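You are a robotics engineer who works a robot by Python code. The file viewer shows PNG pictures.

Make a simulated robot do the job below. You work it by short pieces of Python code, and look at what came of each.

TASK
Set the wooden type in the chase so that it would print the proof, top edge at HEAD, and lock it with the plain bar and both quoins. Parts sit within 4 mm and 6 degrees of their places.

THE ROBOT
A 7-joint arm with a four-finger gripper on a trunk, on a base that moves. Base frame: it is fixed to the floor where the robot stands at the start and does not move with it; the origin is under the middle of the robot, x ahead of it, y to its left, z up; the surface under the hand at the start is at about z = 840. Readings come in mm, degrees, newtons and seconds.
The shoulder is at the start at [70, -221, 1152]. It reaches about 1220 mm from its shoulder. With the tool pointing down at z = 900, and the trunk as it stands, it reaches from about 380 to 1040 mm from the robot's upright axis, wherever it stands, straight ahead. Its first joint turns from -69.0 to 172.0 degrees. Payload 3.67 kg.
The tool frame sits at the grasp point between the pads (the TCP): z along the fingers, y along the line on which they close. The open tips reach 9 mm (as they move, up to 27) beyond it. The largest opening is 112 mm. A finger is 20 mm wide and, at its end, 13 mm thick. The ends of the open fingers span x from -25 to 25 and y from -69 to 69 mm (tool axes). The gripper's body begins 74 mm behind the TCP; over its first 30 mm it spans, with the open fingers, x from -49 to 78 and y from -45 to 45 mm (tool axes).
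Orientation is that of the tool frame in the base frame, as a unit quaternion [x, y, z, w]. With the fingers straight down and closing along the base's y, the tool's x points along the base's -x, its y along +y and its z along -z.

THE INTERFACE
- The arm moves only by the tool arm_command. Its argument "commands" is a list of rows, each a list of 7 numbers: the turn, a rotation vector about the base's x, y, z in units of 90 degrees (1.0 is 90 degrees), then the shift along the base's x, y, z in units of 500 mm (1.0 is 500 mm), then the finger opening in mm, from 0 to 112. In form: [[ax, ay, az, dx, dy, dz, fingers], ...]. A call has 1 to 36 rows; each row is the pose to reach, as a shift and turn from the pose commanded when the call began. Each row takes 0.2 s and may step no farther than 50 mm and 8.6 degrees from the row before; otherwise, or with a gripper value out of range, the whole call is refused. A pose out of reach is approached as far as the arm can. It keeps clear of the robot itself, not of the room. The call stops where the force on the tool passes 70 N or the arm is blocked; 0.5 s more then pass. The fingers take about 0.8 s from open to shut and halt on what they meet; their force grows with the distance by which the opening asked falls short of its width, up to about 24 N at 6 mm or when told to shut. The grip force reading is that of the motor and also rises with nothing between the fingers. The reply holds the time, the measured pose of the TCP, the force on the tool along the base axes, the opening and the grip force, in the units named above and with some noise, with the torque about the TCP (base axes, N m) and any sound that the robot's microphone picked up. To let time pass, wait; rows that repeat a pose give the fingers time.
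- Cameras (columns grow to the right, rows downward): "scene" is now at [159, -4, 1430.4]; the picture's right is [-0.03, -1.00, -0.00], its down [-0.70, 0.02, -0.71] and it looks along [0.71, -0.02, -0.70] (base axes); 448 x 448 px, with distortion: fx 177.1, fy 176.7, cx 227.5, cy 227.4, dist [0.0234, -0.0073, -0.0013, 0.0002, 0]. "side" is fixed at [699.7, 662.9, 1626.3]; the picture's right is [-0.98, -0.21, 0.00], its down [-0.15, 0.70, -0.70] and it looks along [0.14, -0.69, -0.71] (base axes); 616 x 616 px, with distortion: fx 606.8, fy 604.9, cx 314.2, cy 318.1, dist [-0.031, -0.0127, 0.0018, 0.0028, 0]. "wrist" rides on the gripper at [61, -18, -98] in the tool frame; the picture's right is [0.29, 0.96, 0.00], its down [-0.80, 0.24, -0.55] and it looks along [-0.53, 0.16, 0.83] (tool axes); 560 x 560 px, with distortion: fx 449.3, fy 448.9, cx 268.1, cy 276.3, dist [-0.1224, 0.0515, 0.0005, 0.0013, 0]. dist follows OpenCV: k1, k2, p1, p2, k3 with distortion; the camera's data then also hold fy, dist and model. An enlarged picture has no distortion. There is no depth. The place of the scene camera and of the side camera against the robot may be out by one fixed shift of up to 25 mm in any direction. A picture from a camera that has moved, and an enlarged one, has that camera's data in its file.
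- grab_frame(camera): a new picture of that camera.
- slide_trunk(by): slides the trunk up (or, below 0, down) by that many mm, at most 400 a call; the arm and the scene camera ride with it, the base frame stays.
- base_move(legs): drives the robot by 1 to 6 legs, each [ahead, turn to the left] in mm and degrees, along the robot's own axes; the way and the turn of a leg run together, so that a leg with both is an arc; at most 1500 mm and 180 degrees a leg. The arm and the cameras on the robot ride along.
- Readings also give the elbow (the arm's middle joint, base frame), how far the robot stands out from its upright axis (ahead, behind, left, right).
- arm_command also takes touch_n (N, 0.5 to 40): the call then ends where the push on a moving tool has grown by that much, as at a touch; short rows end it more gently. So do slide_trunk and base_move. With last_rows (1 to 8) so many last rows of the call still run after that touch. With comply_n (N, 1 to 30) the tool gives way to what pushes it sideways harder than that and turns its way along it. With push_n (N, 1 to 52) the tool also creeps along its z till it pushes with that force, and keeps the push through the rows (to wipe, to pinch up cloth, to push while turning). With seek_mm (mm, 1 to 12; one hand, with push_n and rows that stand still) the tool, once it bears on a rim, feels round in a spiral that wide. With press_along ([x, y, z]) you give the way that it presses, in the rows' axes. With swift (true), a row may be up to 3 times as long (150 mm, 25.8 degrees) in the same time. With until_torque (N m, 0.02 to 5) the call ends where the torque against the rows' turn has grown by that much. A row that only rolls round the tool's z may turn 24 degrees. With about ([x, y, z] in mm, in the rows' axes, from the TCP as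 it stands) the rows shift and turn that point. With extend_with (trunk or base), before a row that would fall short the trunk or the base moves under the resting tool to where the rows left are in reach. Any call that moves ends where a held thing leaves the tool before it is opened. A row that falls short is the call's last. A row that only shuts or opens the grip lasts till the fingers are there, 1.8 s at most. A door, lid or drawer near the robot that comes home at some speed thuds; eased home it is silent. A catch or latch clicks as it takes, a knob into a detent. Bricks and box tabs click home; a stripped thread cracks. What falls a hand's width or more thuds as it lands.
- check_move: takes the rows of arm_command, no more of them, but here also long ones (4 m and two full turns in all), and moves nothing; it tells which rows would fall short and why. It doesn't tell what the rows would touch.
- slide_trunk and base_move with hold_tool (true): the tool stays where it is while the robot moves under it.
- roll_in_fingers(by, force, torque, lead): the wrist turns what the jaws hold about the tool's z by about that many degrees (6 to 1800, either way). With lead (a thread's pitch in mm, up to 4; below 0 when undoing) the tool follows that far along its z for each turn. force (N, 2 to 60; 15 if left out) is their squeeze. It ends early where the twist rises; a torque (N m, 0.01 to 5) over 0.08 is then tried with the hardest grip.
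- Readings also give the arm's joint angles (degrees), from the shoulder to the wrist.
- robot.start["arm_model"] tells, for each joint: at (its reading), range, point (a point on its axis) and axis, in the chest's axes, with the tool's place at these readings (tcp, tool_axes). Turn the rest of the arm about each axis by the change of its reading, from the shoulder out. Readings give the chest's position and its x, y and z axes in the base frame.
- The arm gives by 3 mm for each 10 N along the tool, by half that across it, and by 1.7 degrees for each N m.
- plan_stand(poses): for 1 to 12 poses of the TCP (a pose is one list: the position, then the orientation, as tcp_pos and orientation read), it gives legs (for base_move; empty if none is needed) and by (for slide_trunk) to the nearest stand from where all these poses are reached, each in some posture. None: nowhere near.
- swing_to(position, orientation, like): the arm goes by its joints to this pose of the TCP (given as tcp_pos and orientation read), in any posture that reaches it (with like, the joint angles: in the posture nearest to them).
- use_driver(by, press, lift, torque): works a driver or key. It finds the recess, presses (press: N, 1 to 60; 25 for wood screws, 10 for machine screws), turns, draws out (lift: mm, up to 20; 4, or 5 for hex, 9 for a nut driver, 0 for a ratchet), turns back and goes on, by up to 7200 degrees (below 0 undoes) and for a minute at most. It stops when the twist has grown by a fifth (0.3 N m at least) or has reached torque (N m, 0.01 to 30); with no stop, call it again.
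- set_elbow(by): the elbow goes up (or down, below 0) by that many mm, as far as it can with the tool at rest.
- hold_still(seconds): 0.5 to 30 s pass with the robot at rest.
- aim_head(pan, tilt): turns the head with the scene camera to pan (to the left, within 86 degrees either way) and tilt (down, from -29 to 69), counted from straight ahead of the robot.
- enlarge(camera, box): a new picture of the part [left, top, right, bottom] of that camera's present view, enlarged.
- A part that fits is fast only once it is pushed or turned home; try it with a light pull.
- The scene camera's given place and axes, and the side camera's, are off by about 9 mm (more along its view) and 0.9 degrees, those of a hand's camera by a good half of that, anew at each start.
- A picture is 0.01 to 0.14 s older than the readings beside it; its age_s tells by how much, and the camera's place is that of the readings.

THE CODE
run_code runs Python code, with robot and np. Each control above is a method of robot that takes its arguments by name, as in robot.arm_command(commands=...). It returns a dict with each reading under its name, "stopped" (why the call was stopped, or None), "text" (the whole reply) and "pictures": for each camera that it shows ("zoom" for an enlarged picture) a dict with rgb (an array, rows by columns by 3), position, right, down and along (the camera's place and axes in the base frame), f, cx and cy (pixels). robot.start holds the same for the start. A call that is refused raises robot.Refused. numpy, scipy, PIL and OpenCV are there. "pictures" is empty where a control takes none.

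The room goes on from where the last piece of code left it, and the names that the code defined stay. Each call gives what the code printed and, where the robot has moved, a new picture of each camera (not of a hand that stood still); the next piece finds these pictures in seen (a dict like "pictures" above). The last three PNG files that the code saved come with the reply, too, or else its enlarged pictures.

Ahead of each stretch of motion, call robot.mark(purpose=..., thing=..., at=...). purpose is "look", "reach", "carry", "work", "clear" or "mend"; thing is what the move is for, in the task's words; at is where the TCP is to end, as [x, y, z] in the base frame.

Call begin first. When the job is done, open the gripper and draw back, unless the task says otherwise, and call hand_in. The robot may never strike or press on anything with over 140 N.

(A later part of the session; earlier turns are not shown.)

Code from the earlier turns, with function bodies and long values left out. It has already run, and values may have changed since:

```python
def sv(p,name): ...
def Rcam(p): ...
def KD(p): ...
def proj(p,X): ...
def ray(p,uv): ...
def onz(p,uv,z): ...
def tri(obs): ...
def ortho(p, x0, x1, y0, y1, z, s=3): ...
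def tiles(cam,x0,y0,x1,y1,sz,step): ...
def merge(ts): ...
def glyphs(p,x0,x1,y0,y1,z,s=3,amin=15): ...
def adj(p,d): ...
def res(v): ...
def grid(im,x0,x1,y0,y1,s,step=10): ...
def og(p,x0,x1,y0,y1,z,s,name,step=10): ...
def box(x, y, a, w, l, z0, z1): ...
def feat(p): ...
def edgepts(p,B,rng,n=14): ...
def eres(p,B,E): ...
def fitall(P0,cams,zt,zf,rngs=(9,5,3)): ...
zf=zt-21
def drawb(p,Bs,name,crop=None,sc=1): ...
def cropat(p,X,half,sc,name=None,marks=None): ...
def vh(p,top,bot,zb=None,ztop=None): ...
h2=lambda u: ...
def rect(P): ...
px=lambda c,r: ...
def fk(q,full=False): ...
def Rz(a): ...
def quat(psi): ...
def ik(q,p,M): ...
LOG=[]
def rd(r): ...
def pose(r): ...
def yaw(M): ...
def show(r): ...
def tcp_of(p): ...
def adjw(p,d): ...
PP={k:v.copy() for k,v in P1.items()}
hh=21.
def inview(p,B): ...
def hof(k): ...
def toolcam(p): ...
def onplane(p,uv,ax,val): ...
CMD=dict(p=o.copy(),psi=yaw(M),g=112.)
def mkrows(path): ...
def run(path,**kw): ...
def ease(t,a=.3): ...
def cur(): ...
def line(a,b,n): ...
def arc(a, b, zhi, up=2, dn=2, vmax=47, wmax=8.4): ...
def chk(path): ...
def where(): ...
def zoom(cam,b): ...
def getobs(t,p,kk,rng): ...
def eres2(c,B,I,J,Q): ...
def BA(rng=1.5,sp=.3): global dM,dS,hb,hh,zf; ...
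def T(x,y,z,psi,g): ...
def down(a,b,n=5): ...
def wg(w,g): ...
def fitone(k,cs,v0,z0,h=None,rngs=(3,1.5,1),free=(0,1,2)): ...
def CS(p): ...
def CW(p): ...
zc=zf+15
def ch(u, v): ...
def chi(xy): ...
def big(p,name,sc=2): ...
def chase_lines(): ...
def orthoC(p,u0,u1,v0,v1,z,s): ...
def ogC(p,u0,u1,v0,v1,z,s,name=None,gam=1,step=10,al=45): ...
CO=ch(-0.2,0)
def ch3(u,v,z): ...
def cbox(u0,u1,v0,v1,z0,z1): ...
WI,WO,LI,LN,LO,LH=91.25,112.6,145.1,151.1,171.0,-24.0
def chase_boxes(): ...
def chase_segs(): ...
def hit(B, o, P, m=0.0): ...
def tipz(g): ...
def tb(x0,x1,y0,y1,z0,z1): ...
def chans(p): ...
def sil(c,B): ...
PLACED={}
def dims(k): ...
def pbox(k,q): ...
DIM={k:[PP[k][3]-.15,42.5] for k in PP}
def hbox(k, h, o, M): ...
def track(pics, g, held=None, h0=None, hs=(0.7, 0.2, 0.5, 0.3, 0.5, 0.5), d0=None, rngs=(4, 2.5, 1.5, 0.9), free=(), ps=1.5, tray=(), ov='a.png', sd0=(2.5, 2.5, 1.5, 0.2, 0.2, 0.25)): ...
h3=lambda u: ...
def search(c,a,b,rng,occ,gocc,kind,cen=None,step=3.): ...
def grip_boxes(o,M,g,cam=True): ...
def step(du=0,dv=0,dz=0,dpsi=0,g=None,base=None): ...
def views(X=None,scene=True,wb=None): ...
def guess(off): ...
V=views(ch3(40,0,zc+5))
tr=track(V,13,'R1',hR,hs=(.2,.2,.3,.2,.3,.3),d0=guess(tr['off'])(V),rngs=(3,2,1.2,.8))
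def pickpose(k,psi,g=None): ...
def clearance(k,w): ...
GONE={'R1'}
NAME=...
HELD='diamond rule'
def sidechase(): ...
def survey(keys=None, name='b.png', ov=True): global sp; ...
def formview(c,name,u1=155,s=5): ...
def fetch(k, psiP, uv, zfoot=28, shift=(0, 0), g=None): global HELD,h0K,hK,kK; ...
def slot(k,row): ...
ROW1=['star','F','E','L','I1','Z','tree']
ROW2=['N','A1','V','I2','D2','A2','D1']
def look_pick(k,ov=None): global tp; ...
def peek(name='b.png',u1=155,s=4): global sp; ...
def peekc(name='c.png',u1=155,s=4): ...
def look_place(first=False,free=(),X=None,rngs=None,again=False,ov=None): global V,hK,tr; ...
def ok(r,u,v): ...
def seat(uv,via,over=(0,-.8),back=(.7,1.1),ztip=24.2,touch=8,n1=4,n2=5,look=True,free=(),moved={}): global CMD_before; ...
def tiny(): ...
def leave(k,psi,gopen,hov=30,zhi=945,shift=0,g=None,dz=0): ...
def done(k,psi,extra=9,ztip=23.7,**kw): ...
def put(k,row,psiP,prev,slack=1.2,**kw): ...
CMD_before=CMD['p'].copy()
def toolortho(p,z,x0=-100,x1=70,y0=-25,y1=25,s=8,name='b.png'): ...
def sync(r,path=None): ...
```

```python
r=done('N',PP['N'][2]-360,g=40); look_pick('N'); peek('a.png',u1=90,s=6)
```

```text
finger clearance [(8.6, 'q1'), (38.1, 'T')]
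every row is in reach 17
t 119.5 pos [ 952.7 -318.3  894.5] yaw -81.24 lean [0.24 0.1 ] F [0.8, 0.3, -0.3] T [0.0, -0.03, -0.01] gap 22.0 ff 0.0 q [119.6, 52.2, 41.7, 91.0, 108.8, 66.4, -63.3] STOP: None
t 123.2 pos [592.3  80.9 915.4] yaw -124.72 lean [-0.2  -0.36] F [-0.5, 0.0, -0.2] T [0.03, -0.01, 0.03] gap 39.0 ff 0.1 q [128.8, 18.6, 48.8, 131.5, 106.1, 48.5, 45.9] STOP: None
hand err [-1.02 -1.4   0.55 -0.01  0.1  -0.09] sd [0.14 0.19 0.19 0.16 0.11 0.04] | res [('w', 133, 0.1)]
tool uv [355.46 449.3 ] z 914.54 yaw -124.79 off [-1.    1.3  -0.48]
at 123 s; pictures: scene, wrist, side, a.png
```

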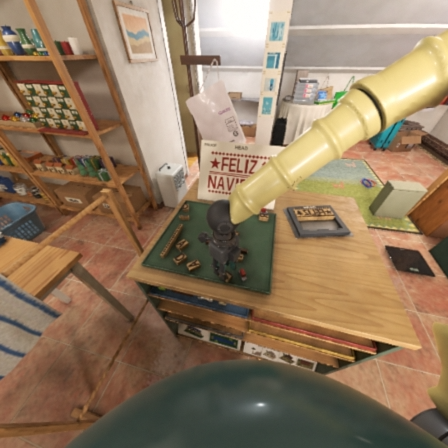

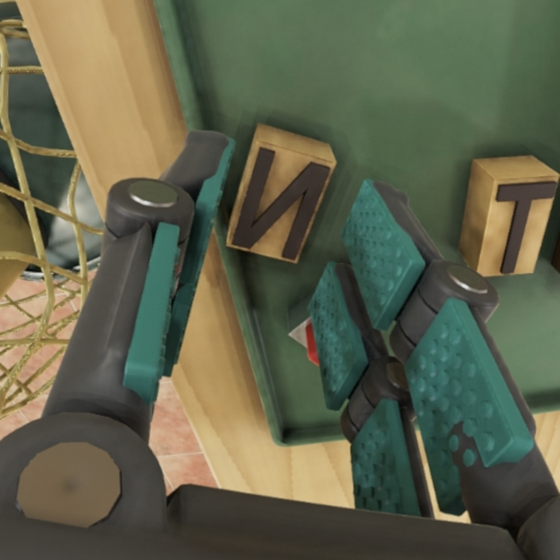

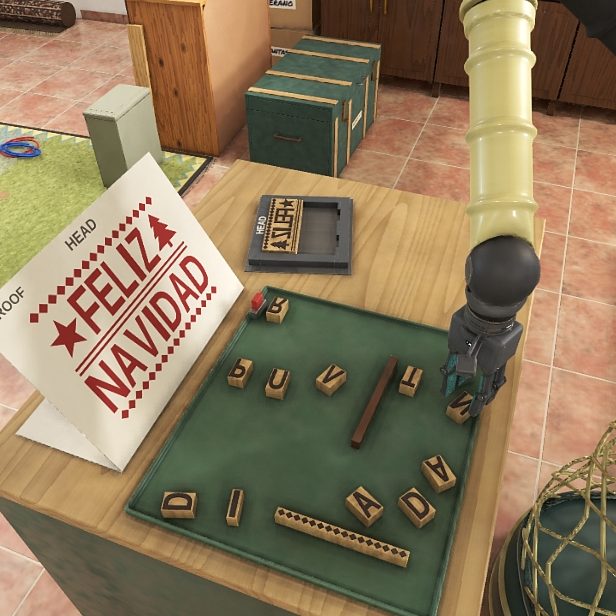

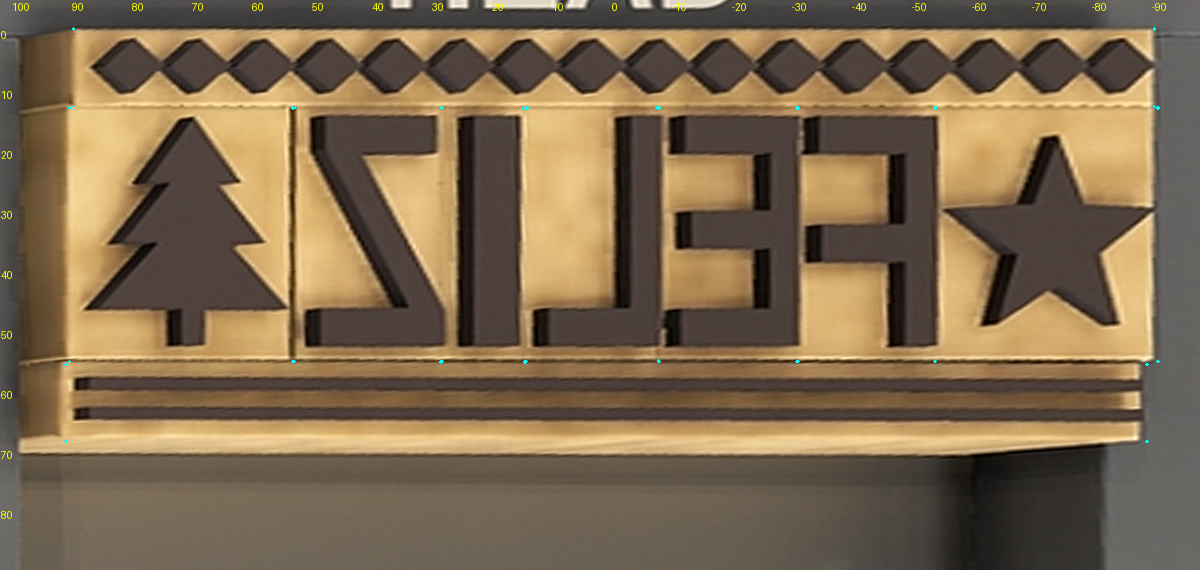

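```python
PLACED['DR']=np.array([61.9,1.2,0.])
r,g=put('N',ROW2,9,None,slack=0.5,g=40); tiny()
if g:
    print([(s,clearance('A1',pickpose('A1',PP['A1'][2],38)+np.r_[Rz(PP['A1'][2])[:2,:2]@[-s,0],0,0,0])) for s in (-6,-3,0,3)])
```

```text
every row is in reach 22 letter top at 0.0
t 124.8 pos [594.9  78.3 885.4] yaw -124.72 lean [-0.15 -0.21] F [0.0, -0.6, -0.7] T [-0.02, 0.03, 0.01] gap 28.3 ff 23.9 q [126.8, 17.3, 46.6, 131.3, 102.4, 46.3, 48.0] STOP: None
t 129.7 pos [ 932.1 -395.   911.6] yaw 8.83 lean [-0.25  0.21] F [-0.3, 0.4, 0.0] T [0.04, -0.01, 0.04] gap 28.3 ff 23.8 q [121.3, 60.5, 43.8, 91.8, 105.2, 72.0, -157.8] STOP: None
hand err [-1.37 -0.3  -0.25  0.1  -0.12  0.07] sd [0.11 0.1  0.16 0.05 0.08 0.04] | res [('w', 114, 0.1), ('s', 19, 0.07)]
N in hand [ 1.57 -0.09 40.57  0.16  0.12  0.14] | foot u,v [ 95.83 -73.  ] z 26.93 dyaw 0.14 foot corners z [26.92 26.83 26.95 27.04]
tool uv [ 94.2  -73.08] z 912.36 yaw 8.77 off [-2.21 -0.42 -0.51]
foot goes to z 9.1
t 132.2 pos [ 938.8 -397.7  894. ] yaw 8.83 lean [-0.37  0.32] F [-1.2, 1.0, 0.6] T [0.03, 0.04, 0.03] gap 28.3 ff 23.7 q [119.4, 59.8, 43.8, 90.2, 105.5, 70.6, -158.7] STOP: None
hand err [-2.45 -0.68  1.28 -0.08 -0.06  0.04] sd [0.1  0.1  0.15 0.14 0.09 0.08] | res [('w', 92, 0.13), ('s', 18, 0.04)]
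N in hand [ 1.58 -0.12 40.5   0.21  0.14  0.27] | foot u,v [ 88.98 -77.11] z 9.50 dyaw 0.21 foot corners z [9.29 9.35 9.71 9.65]
tool uv [ 87.16 -76.96] z 894.84 yaw 8.79 off [-1.22 -0.49 -0.24]
tips at 24.3
seated
[(-6, [(7.8, 'R2'), (10.3, 'D2')]), (-3, [(6.4, 'R2'), (8.6, 'D2')]), (0, [(5.0, 'R2'), (7.7, 'D2')]), (3, [(3.5, 'R2'), (7.4, 'D2')])]
at 132 s; pictures: scene, wrist, side, a.png
```

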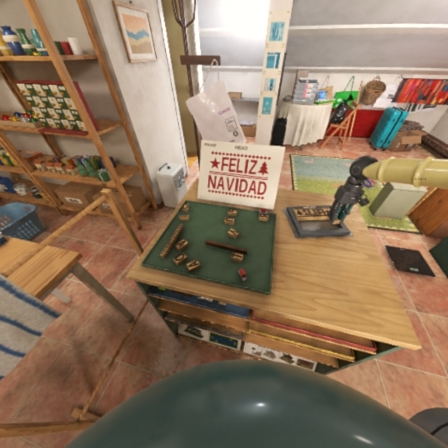

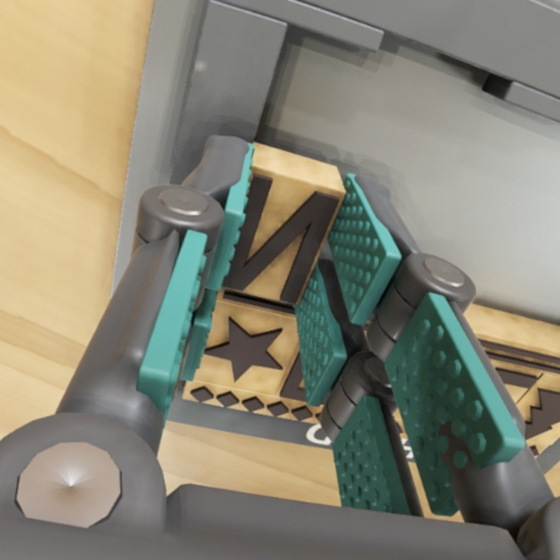

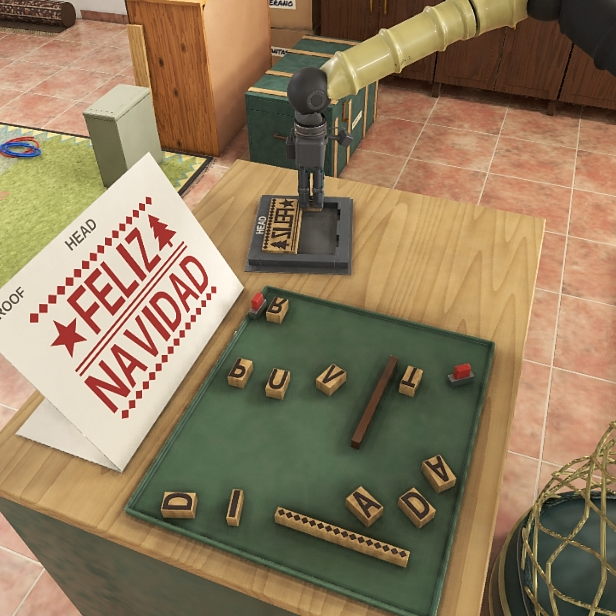

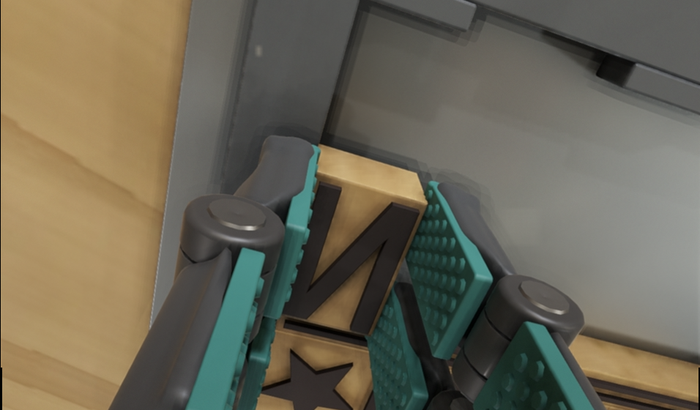

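```python
def done(k,psi,extra=9,ztip=24.0,**kw):
    PLACED[kK]=np.r_[tr['uv'],0.]; w=DIM[kK][0] if DIM[kK][0]<100 else DIM[kK][1]
    F=np.array(LOG[-1][0]['contact_force'])[:2]; d=np.zeros(3)
    if np.linalg.norm(F)>1.2: d[:2]=F/np.linalg.norm(F)*min(1.,.45*np.linalg.norm(F))
    dz=ztip-(tr['o'][2]-tipz(w)-zf)
    if dz<-.8: d[2]=dz
    return leave(k,psi,w+extra,d=d,**kw)
def leave(k,psi,gopen,hov=30,zhi=945,shift=0,g=None,d=np.zeros(3)):
    pre=[cur()+np.r_[d,0,0]]*2 if np.any(d) else []
    a=wg(pre[0] if pre else cur(),gopen); t=pickpose(k,psi,g) if isinstance(k,str) else np.array(k,float); t[:2]+=Rz(psi)[:2,:2]@[-shift,0]
    if isinstance(k,str): print('finger clearance',clearance(k,t))
    t[2]+=hov
    path=arc(a,t,zhi,up=2,dn=1)
    c=robot.check_move(commands=mkrows([a]+path))['text']; print(c,len(path))
    if 'every row' not in c: return
    robot.mark(purpose='clear',thing=HELD,at=[float(a[0]),float(a[1]),float(a[2])])
    run(pre+[a])
    robot.mark(purpose='reach',thing=NAME.get(k,'quoin') if isinstance(k,str) else 'quoin',at=[float(t[0]),float(t[1]),float(t[2]-hov)])
    return run(path)
r=done('A1',PP['A1'][2],g=39,shift=-4); look_pick('A1'); peek('a.png',u1=120,s=5)
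```

```text
finger clearance [(6.4, 'R2'), (8.6, 'D2')]
every row is in reach 21
t 133.1 pos [ 938.8 -397.3  894.4] yaw 8.72 lean [-0.24  0.1 ] F [-0.2, 0.2, 0.0] T [0.01, -0.03, 0.02] gap 37.2 ff 0.0 q [119.5, 59.8, 43.8, 90.4, 105.3, 70.5, -158.5] STOP: None
t 137.8 pos [720.4 274.1 914.5] yaw -35.75 lean [-0.11 -0.33] F [-0.5, -0.2, -0.8] T [0.01, 0.06, 0.03] gap 38.2 ff 0.1 q [117.2, 4.4, 57.5, 100.2, 115.6, 58.8, -55.4] STOP: None
hand err [ 0.85 -1.41 -0.23  0.15 -0.04  0.25] sd [0.13 0.09 0.12 0.07 0.1  0.05] | res [('w', 160, 0.07)]
tool uv [199.43 618.57] z 914.64 yaw -35.71 off [ 1.01 -0.08 -0.4 ]
at 138 s; pictures: scene, wrist, side, a.png
```

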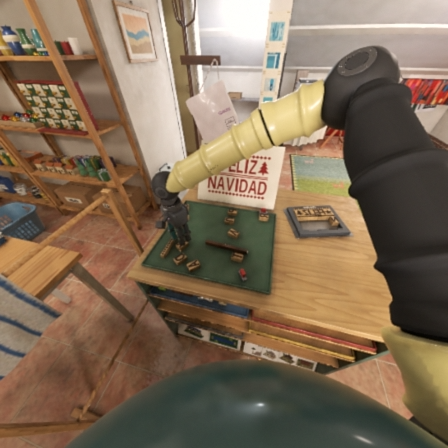

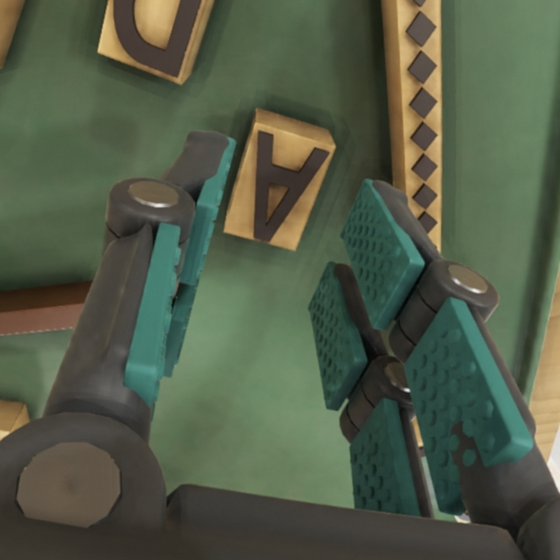

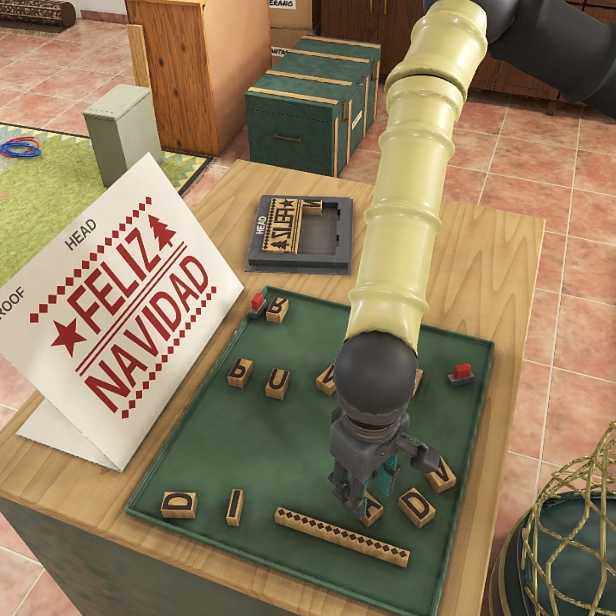

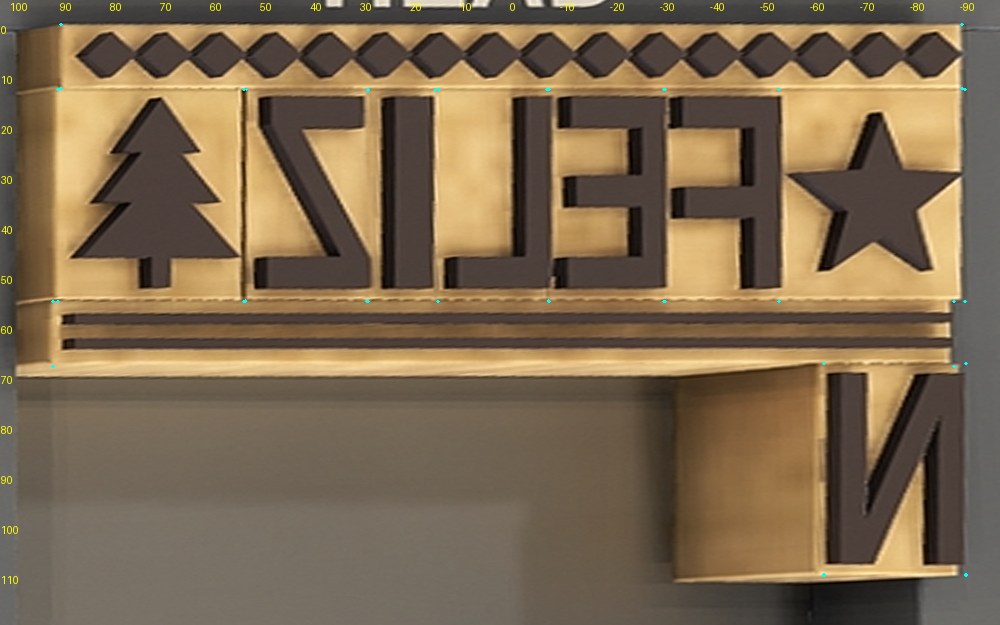

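```python
PLACED['DR']=np.array([61.5,1.2,0.]); PLACED['N']=np.array([89.1,-75.9,0.])
r,g=put('A1',ROW2,9,'N',slack=1.2,g=39,shift=(-4,0)); tiny()
if g: r=done('V',PP['V'][2]-360); look_pick('V'); peekc('a.png',u1=140,s=4)
```

```text
every row is in reach 20 letter top at 0.0
t 139.4 pos [717.9 273.2 886.7] yaw -36.25 lean [ 0.04 -0.25] F [0.1, -0.6, 0.4] T [0.0, 0.02, 0.02] gap 28.4 ff 23.8 q [115.9, 3.4, 55.8, 100.2, 114.4, 56.5, -54.2] STOP: None
t 143.9 pos [ 931.4 -364.7  911.3] yaw 8.60 lean [-0.23 -0.02] F [0.4, 0.4, 0.0] T [0.01, -0.01, 0.0] gap 28.4 ff 23.6 q [120.1, 58.9, 45.2, 93.0, 104.9, 71.8, -154.6] STOP: None
hand err [-1.87 -0.95 -0.84  0.17 -0.04  0.08] sd [0.09 0.1  0.14 0.07 0.08 0.03] | res [('w', 190, 0.11), ('s', 26, 0.09)]
A1 in hand [ 5.06 -0.32 39.93 -0.12  0.12  0.17] | foot u,v [ 94.18 -44.59] z 27.68 dyaw -0.44 foot corners z [27.57 27.57 27.79 27.79]
   N [ 89.08 -76.45  -0.28] sd [0.09 0.09 0.27]
tool uv [ 88.98 -44.35] z 912.45 yaw 8.47 off [-1.8  -0.5  -0.77]
foot goes to z 9.8
t 146.3 pos [ 938.1 -368.6  894.6] yaw 9.06 lean [0.11 0.01] F [-0.9, -1.1, -0.9] T [-0.04, 0.02, -0.07] gap 27.9 ff 23.9 q [118.5, 58.6, 45.1, 92.0, 104.5, 70.1, -155.6] STOP: None
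hand err [-2.04 -1.22  0.17  0.36 -0.26 -0.11] sd [0.08 0.1  0.14 0.07 0.08 0.04] | res [('w', 139, 0.12), ('s', 31, 0.1)]
A1 in hand [ 4.82 -0.2  40.59 -0.05  0.18  0.5 ] | foot u,v [ 89.14 -48.84] z 9.02 dyaw 0.02 foot corners z [9.02 8.99 9.02 9.05]
   N [ 89.51 -76.81  -0.43] sd [0.07 0.12 0.33]
tool uv [ 84.48 -48.75] z 894.50 yaw 8.85 off [-1.64 -1.06 -0.83]
tips at 23.9
seated
finger clearance [(25.1, 'U'), (33.0, 'bar')]
every row is in reach 21
t 147.2 pos [ 937.9 -369.   894.6] yaw 9.06 lean [0.11 0.01] F [0.0, 0.9, 0.2] T [0.01, -0.01, -0.01] gap 37.1 ff 0.0 q [118.6, 58.5, 45.1, 91.9, 104.6, 70.1, -155.6] STOP: None
t 152.0 pos [802.2  68.  913. ] yaw -118.41 lean [ 0.22 -0.14] F [-0.6, -0.7, -0.3] T [0.0, -0.01, -0.02] gap 41.8 ff 0.0 q [125.3, 19.6, 42.1, 107.5, 118.1, 52.0, 10.4] STOP: None
hand err [-0.9  -3.12 -0.84 -0.12 -0.13  0.08] sd [0.1  0.15 0.08 0.13 0.07 0.03] | res [('w', 169, 0.07)]
tool uv [150.79 401.86] z 913.89 yaw -118.39 off [-0.7  -1.47 -1.14]
at 152 s; pictures: scene, wrist, side, a.png
```

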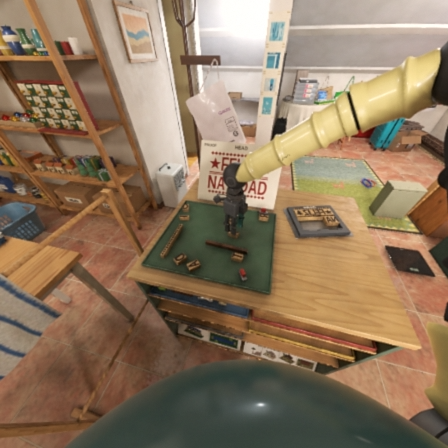

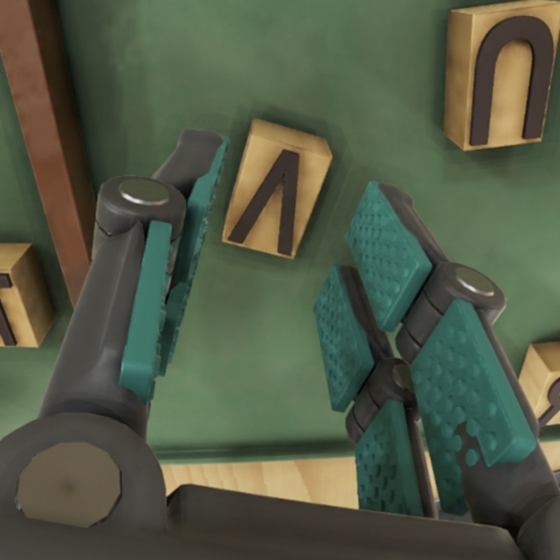

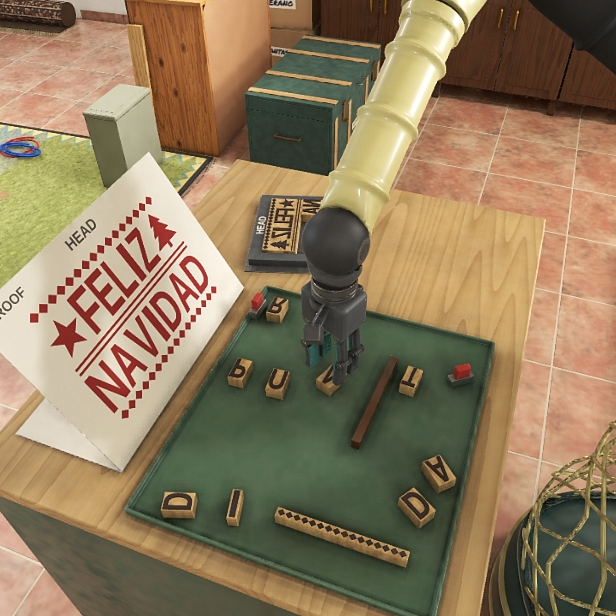

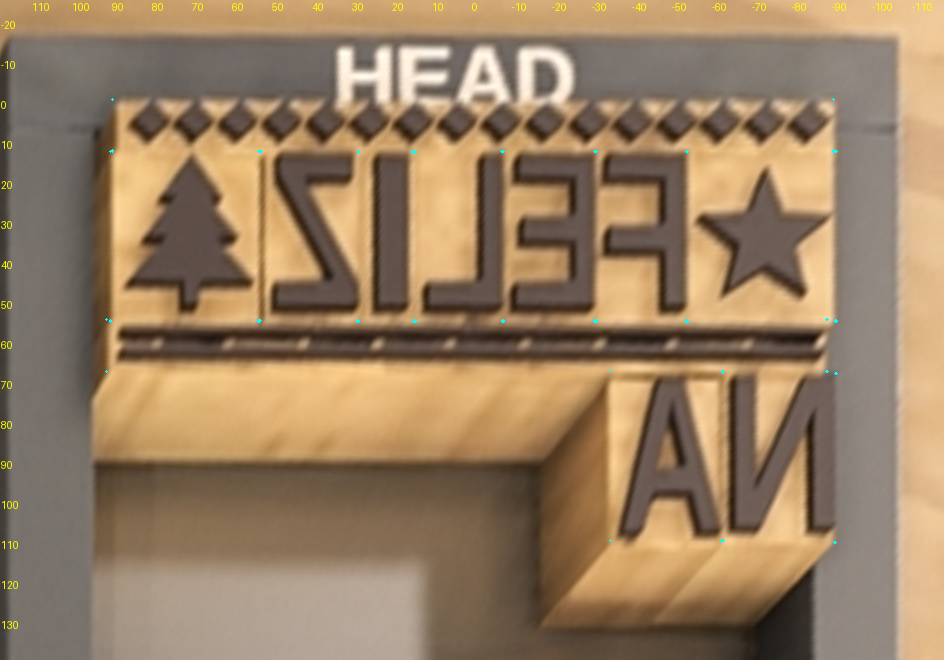

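```python
PLACED['A1']=np.array([89.9,-48.4,0.])
r,g=put('V',ROW2,9,'A1',slack=.8); tiny()
if g: r=done('I2',PP['I2'][2]); look_pick('I2'); peekc('a.png',u1=140,s=4)
```

```text
every row is in reach 21 letter top at 0.0
t 153.8 pos [802.2  69.8 886.5] yaw -118.41 lean [ 0.22 -0.14] F [-1.2, -0.7, -0.3] T [0.02, -0.01, 0.02] gap 27.9 ff 23.7 q [123.3, 18.8, 41.3, 107.1, 116.5, 50.1, 11.4] STOP: None
t 158.5 pos [ 923.4 -339.9  913.5] yaw 8.83 lean [-0.21 -0.25] F [0.0, 1.3, -0.9] T [-0.01, -0.03, -0.01] gap 27.9 ff 23.4 q [120.0, 57.9, 45.8, 95.2, 104.5, 71.4, -151.7] STOP: None
hand err [-0.55 -0.6   0.55  0.22  0.12 -0.01] sd [0.08 0.12 0.09 0.08 0.07 0.03] | res [('w', 237, 0.13), ('s', 18, 0.04)]
V in hand [ 0.56 -0.35 40.49  0.16  0.31  0.06] | foot u,v [ 93.52 -17.39] z 27.48 dyaw 0.11 foot corners z [27.31 27.42 27.65 27.55]
   A1 [ 90.1  -48.43   0.84] sd [0.1  0.12 0.35]
tool uv [ 92.75 -17.01] z 912.83 yaw 8.73 off [-1.72 -0.9  -0.68]
foot goes to z 9.2
t 161.1 pos [ 928.6 -340.8  893.5] yaw 8.72 lean [-0.33 -0.14] F [-1.4, -1.4, 1.1] T [-0.01, 0.04, 0.0] gap 27.9 ff 23.9 q [118.4, 57.4, 45.5, 94.2, 104.3, 70.0, -152.1] STOP: None
hand err [-1.48 -0.7   0.25  0.19  0.05  0.03] sd [0.07 0.09 0.09 0.07 0.07 0.03] | res [('w', 177, 0.16), ('s', 18, 0.1)]
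V in hand [ 0.42 -0.26 41.22  0.09  0.42 -0.03] | foot u,v [ 89.11 -20.04] z 8.34 dyaw 0.03 foot corners z [8.16 8.31 8.52 8.38]
   A1 [ 90.11 -48.85   0.  ] sd [0.1  0.23 0.61]
tool uv [ 88.46 -19.74] z 894.41 yaw 8.73 off [-1.23 -0.67 -0.84]
tips at 23.8
NOT READY
at 161 s; pictures: scene, wrist, side, a.png
```

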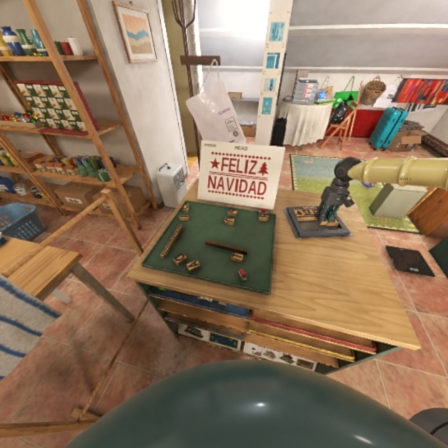

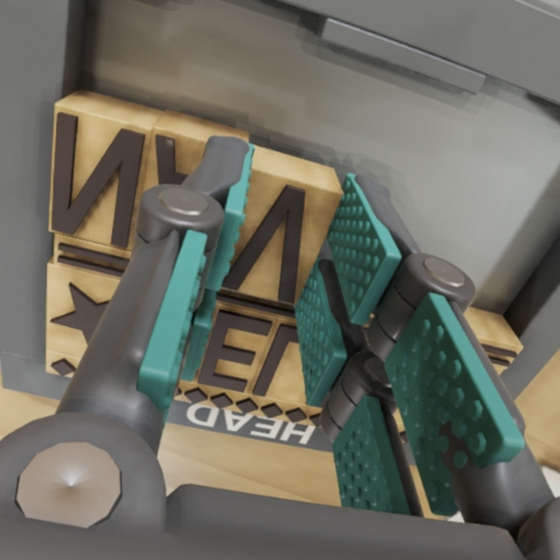

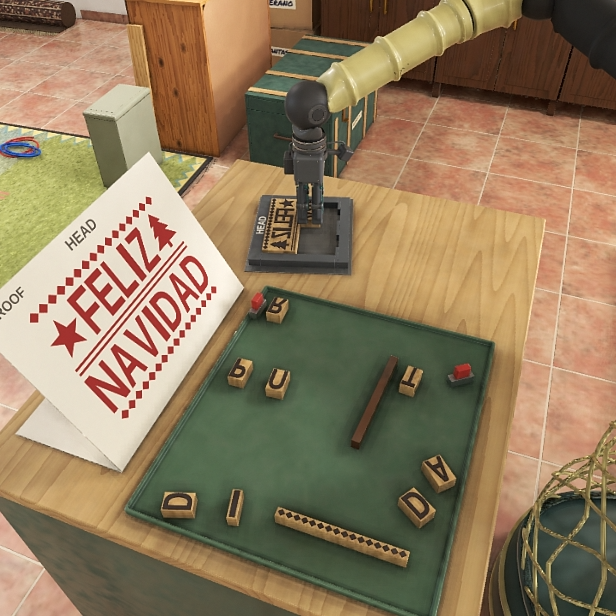

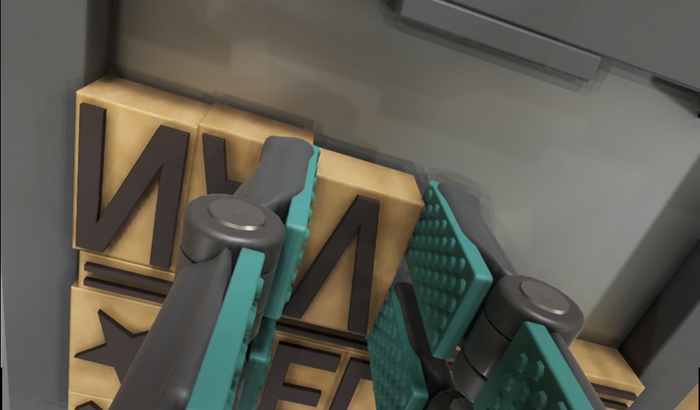

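```python
PLACED['V']=np.r_[tr['uv']+[.5,0],0.]
r=leave('I2',PP['I2'][2],DIM['V'][0]+9,d=np.r_[ch(.7,0)-CO,.3]); look_pick('I2'); peekc('a.png',u1=140,s=4)
```

```text
finger clearance [(27.1, 'D1'), (28.6, 'R2')]
every row is in reach 20
t 162.0 pos [ 929.4 -338.8  894.3] yaw 8.83 lean [ 0.24 -0.1 ] F [-0.1, 0.9, 0.0] T [0.01, -0.03, -0.02] gap 37.2 ff 0.1 q [118.5, 57.5, 45.5, 94.5, 104.0, 69.7, -151.9] STOP: None
t 166.8 pos [886.1 314.8 916.1] yaw -84.00 lean [ 0.17 -0.15] F [-0.4, 0.1, -0.2] T [0.0, -0.03, 0.03] gap 28.0 ff 0.0 q [112.8, -3.1, 51.2, 72.3, 127.7, 63.4, -29.7] STOP: None
hand err [ 0.27 -2.32  0.65 -0.13 -0.06  0.06] sd [0.11 0.19 0.12 0.16 0.09 0.04] | res [('w', 120, 0.06)]
tool uv [ 29.15 633.12] z 916.22 yaw -83.97 off [-0.05 -0.32  0.38]
at 167 s; pictures: scene, wrist, side, a.png
```

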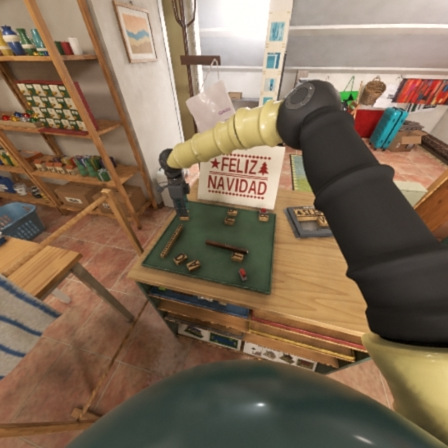

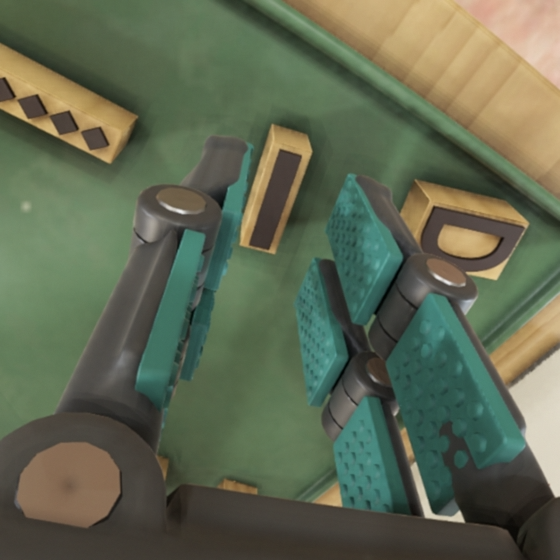

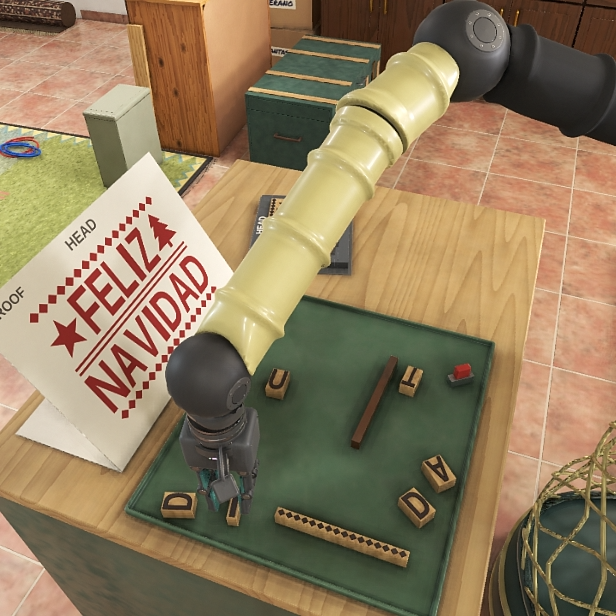

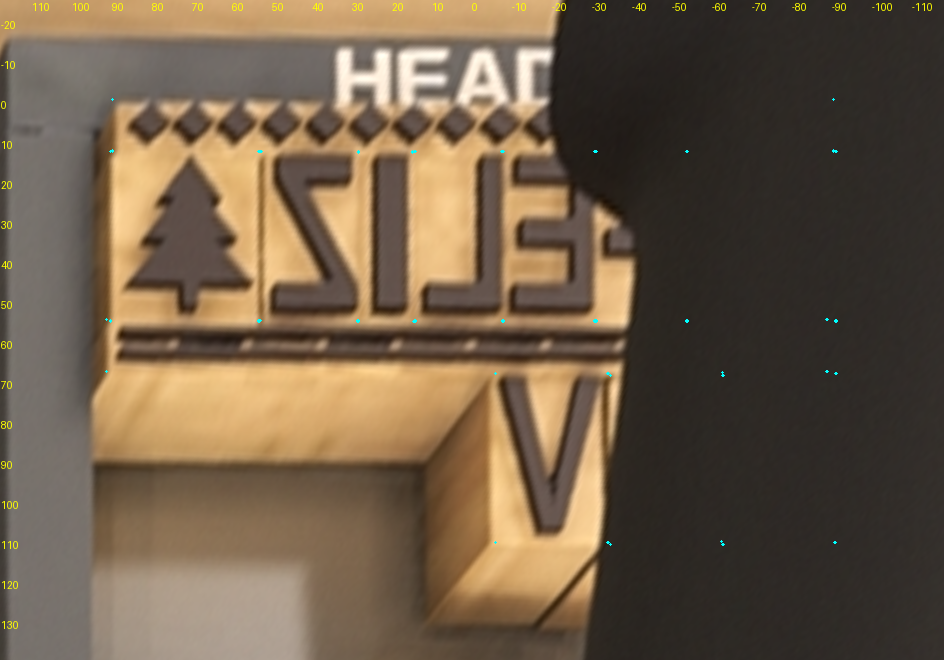

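```python
def put(k,row,psiP,prev,slack=1.2,**kw):
    u,v=slot(k,row)
    r=fetch(k,psiP,(u+3.5,v+slack+3.3),**kw)
    if r is None or r['stopped'] or k not in GONE: print('FETCH?'); return r,False
    look_place(True,free=[prev] if prev else [])
    edge=(PLACED[prev][1]+DIM[prev][0]/2 if prev else -WI)+DIM[k][0]/2
    if abs(tr['uv'][0]-u-3.5)>4 or abs(tr['uv'][1]-v-slack-3.3)>3 or abs(tr['da'])>1.5 or edge>v+4: print('CHECK'); return r,False
    r=seat((u,v),(u+3,max(edge,v)+2.8),over=(.6,-.9),back=(.7,1.3),ztip=24.4,free=[prev] if prev else [],moved={prev:(PLACED[prev][0],slot(prev,row)[1])} if prev else {})
    F=np.array(r['contact_force']); g=(not r['stopped']) and abs(tr['uv'][0]-u)<2.5 and abs(tr['uv'][1]-v)<2 and tr['z']<13 and np.linalg.norm(F[:2])<2.2 and F[2]<3
    print('seated' if g else 'NOT READY'); return r,g
PLACED['V']=np.array([89.6,-19.5,0.])
r,g=put('I2',ROW2,9,'V',slack=1.2); tiny()
if g: r=done('D2',PP['D2'][2]-180,g=39); look_pick('D2'); peekc('a.png',u1=140,s=4)
```

```text
every row is in reach 19 letter top at 0.0
t 168.3 pos [886.  315.2 887.3] yaw -84.00 lean [ 0.09 -0.24] F [0.5, -0.5, -0.8] T [-0.01, -0.02, 0.0] gap 13.8 ff 24.2 q [110.8, -3.5, 50.5, 71.9, 126.5, 61.9, -29.3] STOP: None
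t 172.6 pos [ 922.8 -318.   913.2] yaw 8.72 lean [-0.33 -0.25] F [0.4, -0.1, 0.5] T [0.04, -0.02, 0.01] gap 13.8 ff 24.1 q [120.0, 56.5, 45.9, 96.2, 104.8, 71.0, -149.6] STOP: None
hand err [-1.38  0.03  0.29 -0.02  0.06  0.02] sd [0.08 0.11 0.07 0.07 0.06 0.03] | res [('w', 217, 0.13), ('s', 18, 0.17)]
I2 in hand [ 0.66 -0.1  41.11  0.05  0.08  0.01] | foot u,v [92.29  4.75] z 27.75 dyaw -0.19 foot corners z [27.64 27.71 27.85 27.78]
   V [ 89.08 -19.21   0.35] sd [0.06 0.09 0.26]
tool uv [91.5   5.01] z 913.71 yaw 8.55 off [-0.61 -0.51 -0.71]
foot goes to z 9.8
t 175.1 pos [ 924.8 -320.3  894.5] yaw 8.60 lean [-0.22 -0.13] F [0.2, -0.6, -0.5] T [0.0, -0.03, 0.0] gap 13.8 ff 23.9 q [118.6, 56.4, 45.6, 95.6, 104.3, 69.6, -149.8] STOP: None
hand err [-0.75 -0.96  1.01 -0.17 -0.12 -0.06] sd [0.06 0.1  0.1  0.07 0.07 0.03] | res [('w', 124, 0.12), ('s', 18, 0.08)]
I2 in hand [ 0.45  0.01 41.63  0.08 -0.02  0.04] | foot u,v [90.08  1.5 ] z 9.33 dyaw -0.25 foot corners z [9.26 9.34 9.4  9.32]
   V [ 89.   -20.68  -0.77] sd [0.09 1.   0.56]
tool uv [89.59  1.73] z 895.82 yaw 8.46 off [-0.72  0.03 -0.67]
tips at 24.4
seated
finger clearance [(9.8, 'A2'), (26.4, 'R2')]
every row is in reach 20
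t 175.7 pos [ 924.3 -319.9  894.9] yaw 9.06 lean [-0.22 -0.13] F [0.4, 0.6, 0.7] T [0.01, -0.03, 0.0] gap 23.8 ff 0.0 q [118.7, 56.4, 45.6, 95.7, 104.3, 69.6, -150.3] STOP: None
t 180.3 pos [646.8 261.8 914. ] yaw -41.47 lean [-0.15 -0.07] F [-0.1, 0.1, -0.7] T [0.01, 0.03, 0.03] gap 38.2 ff 0.0 q [120.3, 4.0, 57.8, 109.3, 114.1, 55.2, -41.6] STOP: None
hand err [ 0.23 -1.73 -0.58  0.16 -0.08  0.12] sd [0.16 0.14 0.08 0.11 0.15 0.04] | res [('w', 152, 0.04)]
tool uv [272.27 618.45] z 913.78 yaw -41.40 off [ 1.46 -0.72 -1.32]
at 180 s; pictures: scene, wrist, side, a.png
```

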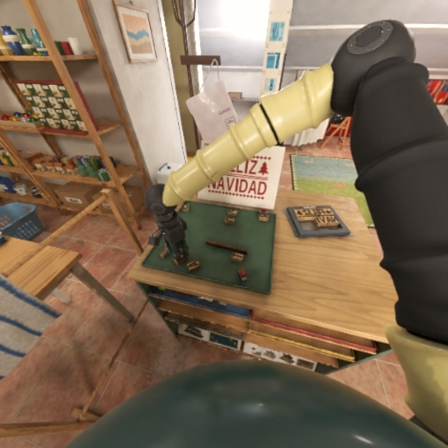

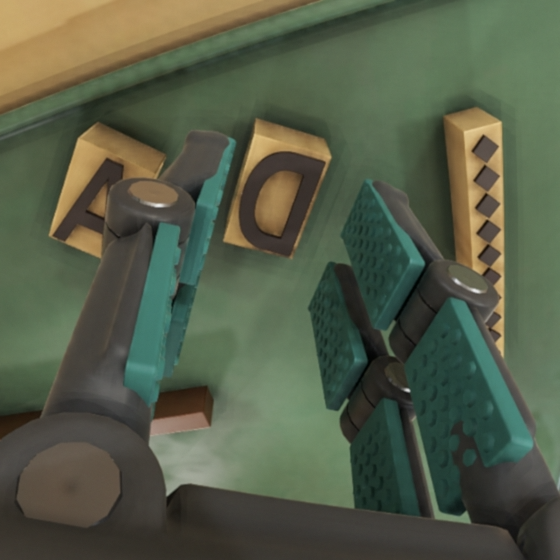

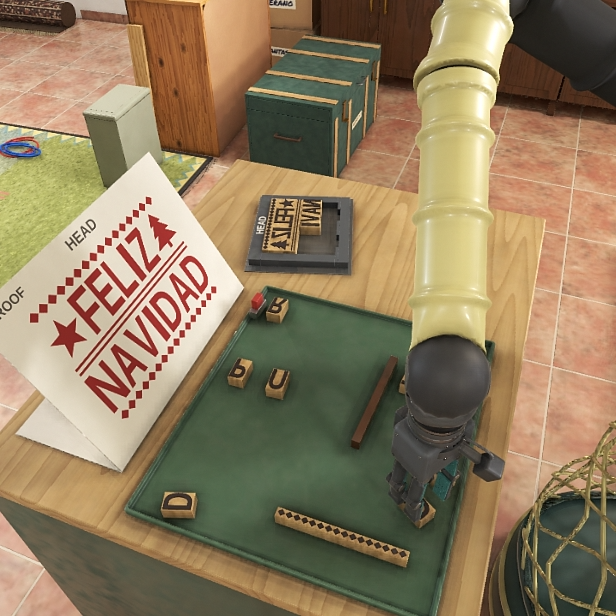

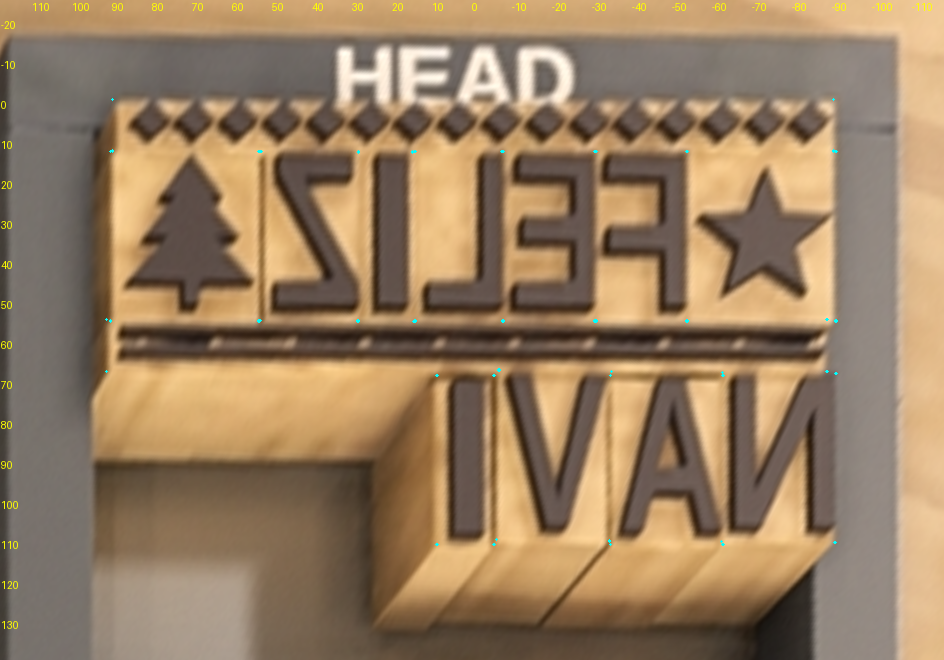

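```python
r,g=put('D2',ROW2,-171,'I2',slack=1.2,g=39); tiny()
if g: r=done('A2',PP['A2'][2]-180); look_pick('A2'); peekc('a.png',u1=140,s=4)
```

```text
every row is in reach 21 letter top at 0.0
t 182.0 pos [646.5 263.7 885.6] yaw -41.47 lean [-0.19 -0.17] F [0.6, -0.1, -0.6] T [0.01, 0.06, -0.02] gap 27.0 ff 24.0 q [118.6, 2.8, 56.3, 109.0, 112.1, 53.5, -40.3] STOP: None
t 186.6 pos [ 921.6 -295.9  911.4] yaw -171.17 lean [-0.01  0.11] F [0.1, -0.2, -0.9] T [0.01, 0.05, -0.02] gap 27.0 ff 23.9 q [133.8, 39.7, 17.9, 96.9, 125.8, 52.4, 22.6] STOP: None
hand err [-2.81 -1.79 -0.21 -0.21 -0.09  0.27] sd [0.12 0.15 0.18 0.09 0.12 0.05] | res [('w', 125, 0.09), ('s', 18, 0.03)]
D2 in hand [ -0.89   0.    40.87 180.05  -0.14  -0.14] | foot u,v [92.74 25.74] z 26.38 dyaw 0.19 foot corners z [26.25 26.34 26.51 26.41]
   I2 [90.09  2.22  0.52] sd [0.7  0.12 0.53]
tool uv [91.74 25.83] z 912.10 yaw -171.07 off [-3.56 -0.73 -1.26]
foot goes to z 9.3
t 189.2 pos [ 923.7 -300.2  894.3] yaw -171.17 lean [-0.01  0.11] F [0.0, 0.8, 0.3] T [0.0, 0.04, -0.01] gap 27.0 ff 24.0 q [132.2, 39.9, 18.0, 96.3, 125.2, 51.3, 22.5] STOP: None
hand err [-2.69 -1.64 -0.73 -0.21 -0.37  0.11] sd [0.1  0.13 0.16 0.09 0.12 0.05] | res [('w', 82, 0.14), ('s', 18, 0.03)]
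D2 in hand [ -0.55   0.01  40.37 179.85  -0.24   0.07] | foot u,v [89.82 21.66] z 9.55 dyaw -0.10 foot corners z [9.56 9.74 9.54 9.36]
   I2 [90.09  0.51  0.52] sd [1. 1. 2.]
tool uv [89.44 21.84] z 894.78 yaw -171.16 off [-3.68 -0.53 -1.52]
tips at 24.1
seated
finger clearance [(77.8, 'bar'), (86.7, 'R2')]
every row is in reach 20
t 189.9 pos [ 924.2 -300.2  894.5] yaw -171.74 lean [-0.01  0.11] F [0.2, -0.2, 0.9] T [0.0, -0.01, 0.0] gap 36.2 ff 0.1 q [132.1, 39.8, 18.0, 96.2, 125.4, 51.3, 22.9] STOP: None
t 194.5 pos [623.9 204.6 915. ] yaw -53.34 lean [ 0.1  -0.05] F [-0.1, -1.0, 0.5] T [0.03, -0.01, 0.01] gap 42.1 ff 0.2 q [124.5, 7.5, 54.3, 117.7, 112.7, 50.7, -27.3] STOP: None
hand err [ 1.   -0.52 -0.48 -0.04  0.   -0.1 ] sd [0.25 0.21 0.31 0.19 0.19 0.15] | res [('w', 72, 0.06)]
tool uv [305.1  566.03] z 915.11 yaw -53.56 off [2.36 0.65 0.09]
at 195 s; pictures: scene, wrist, side, a.png
```

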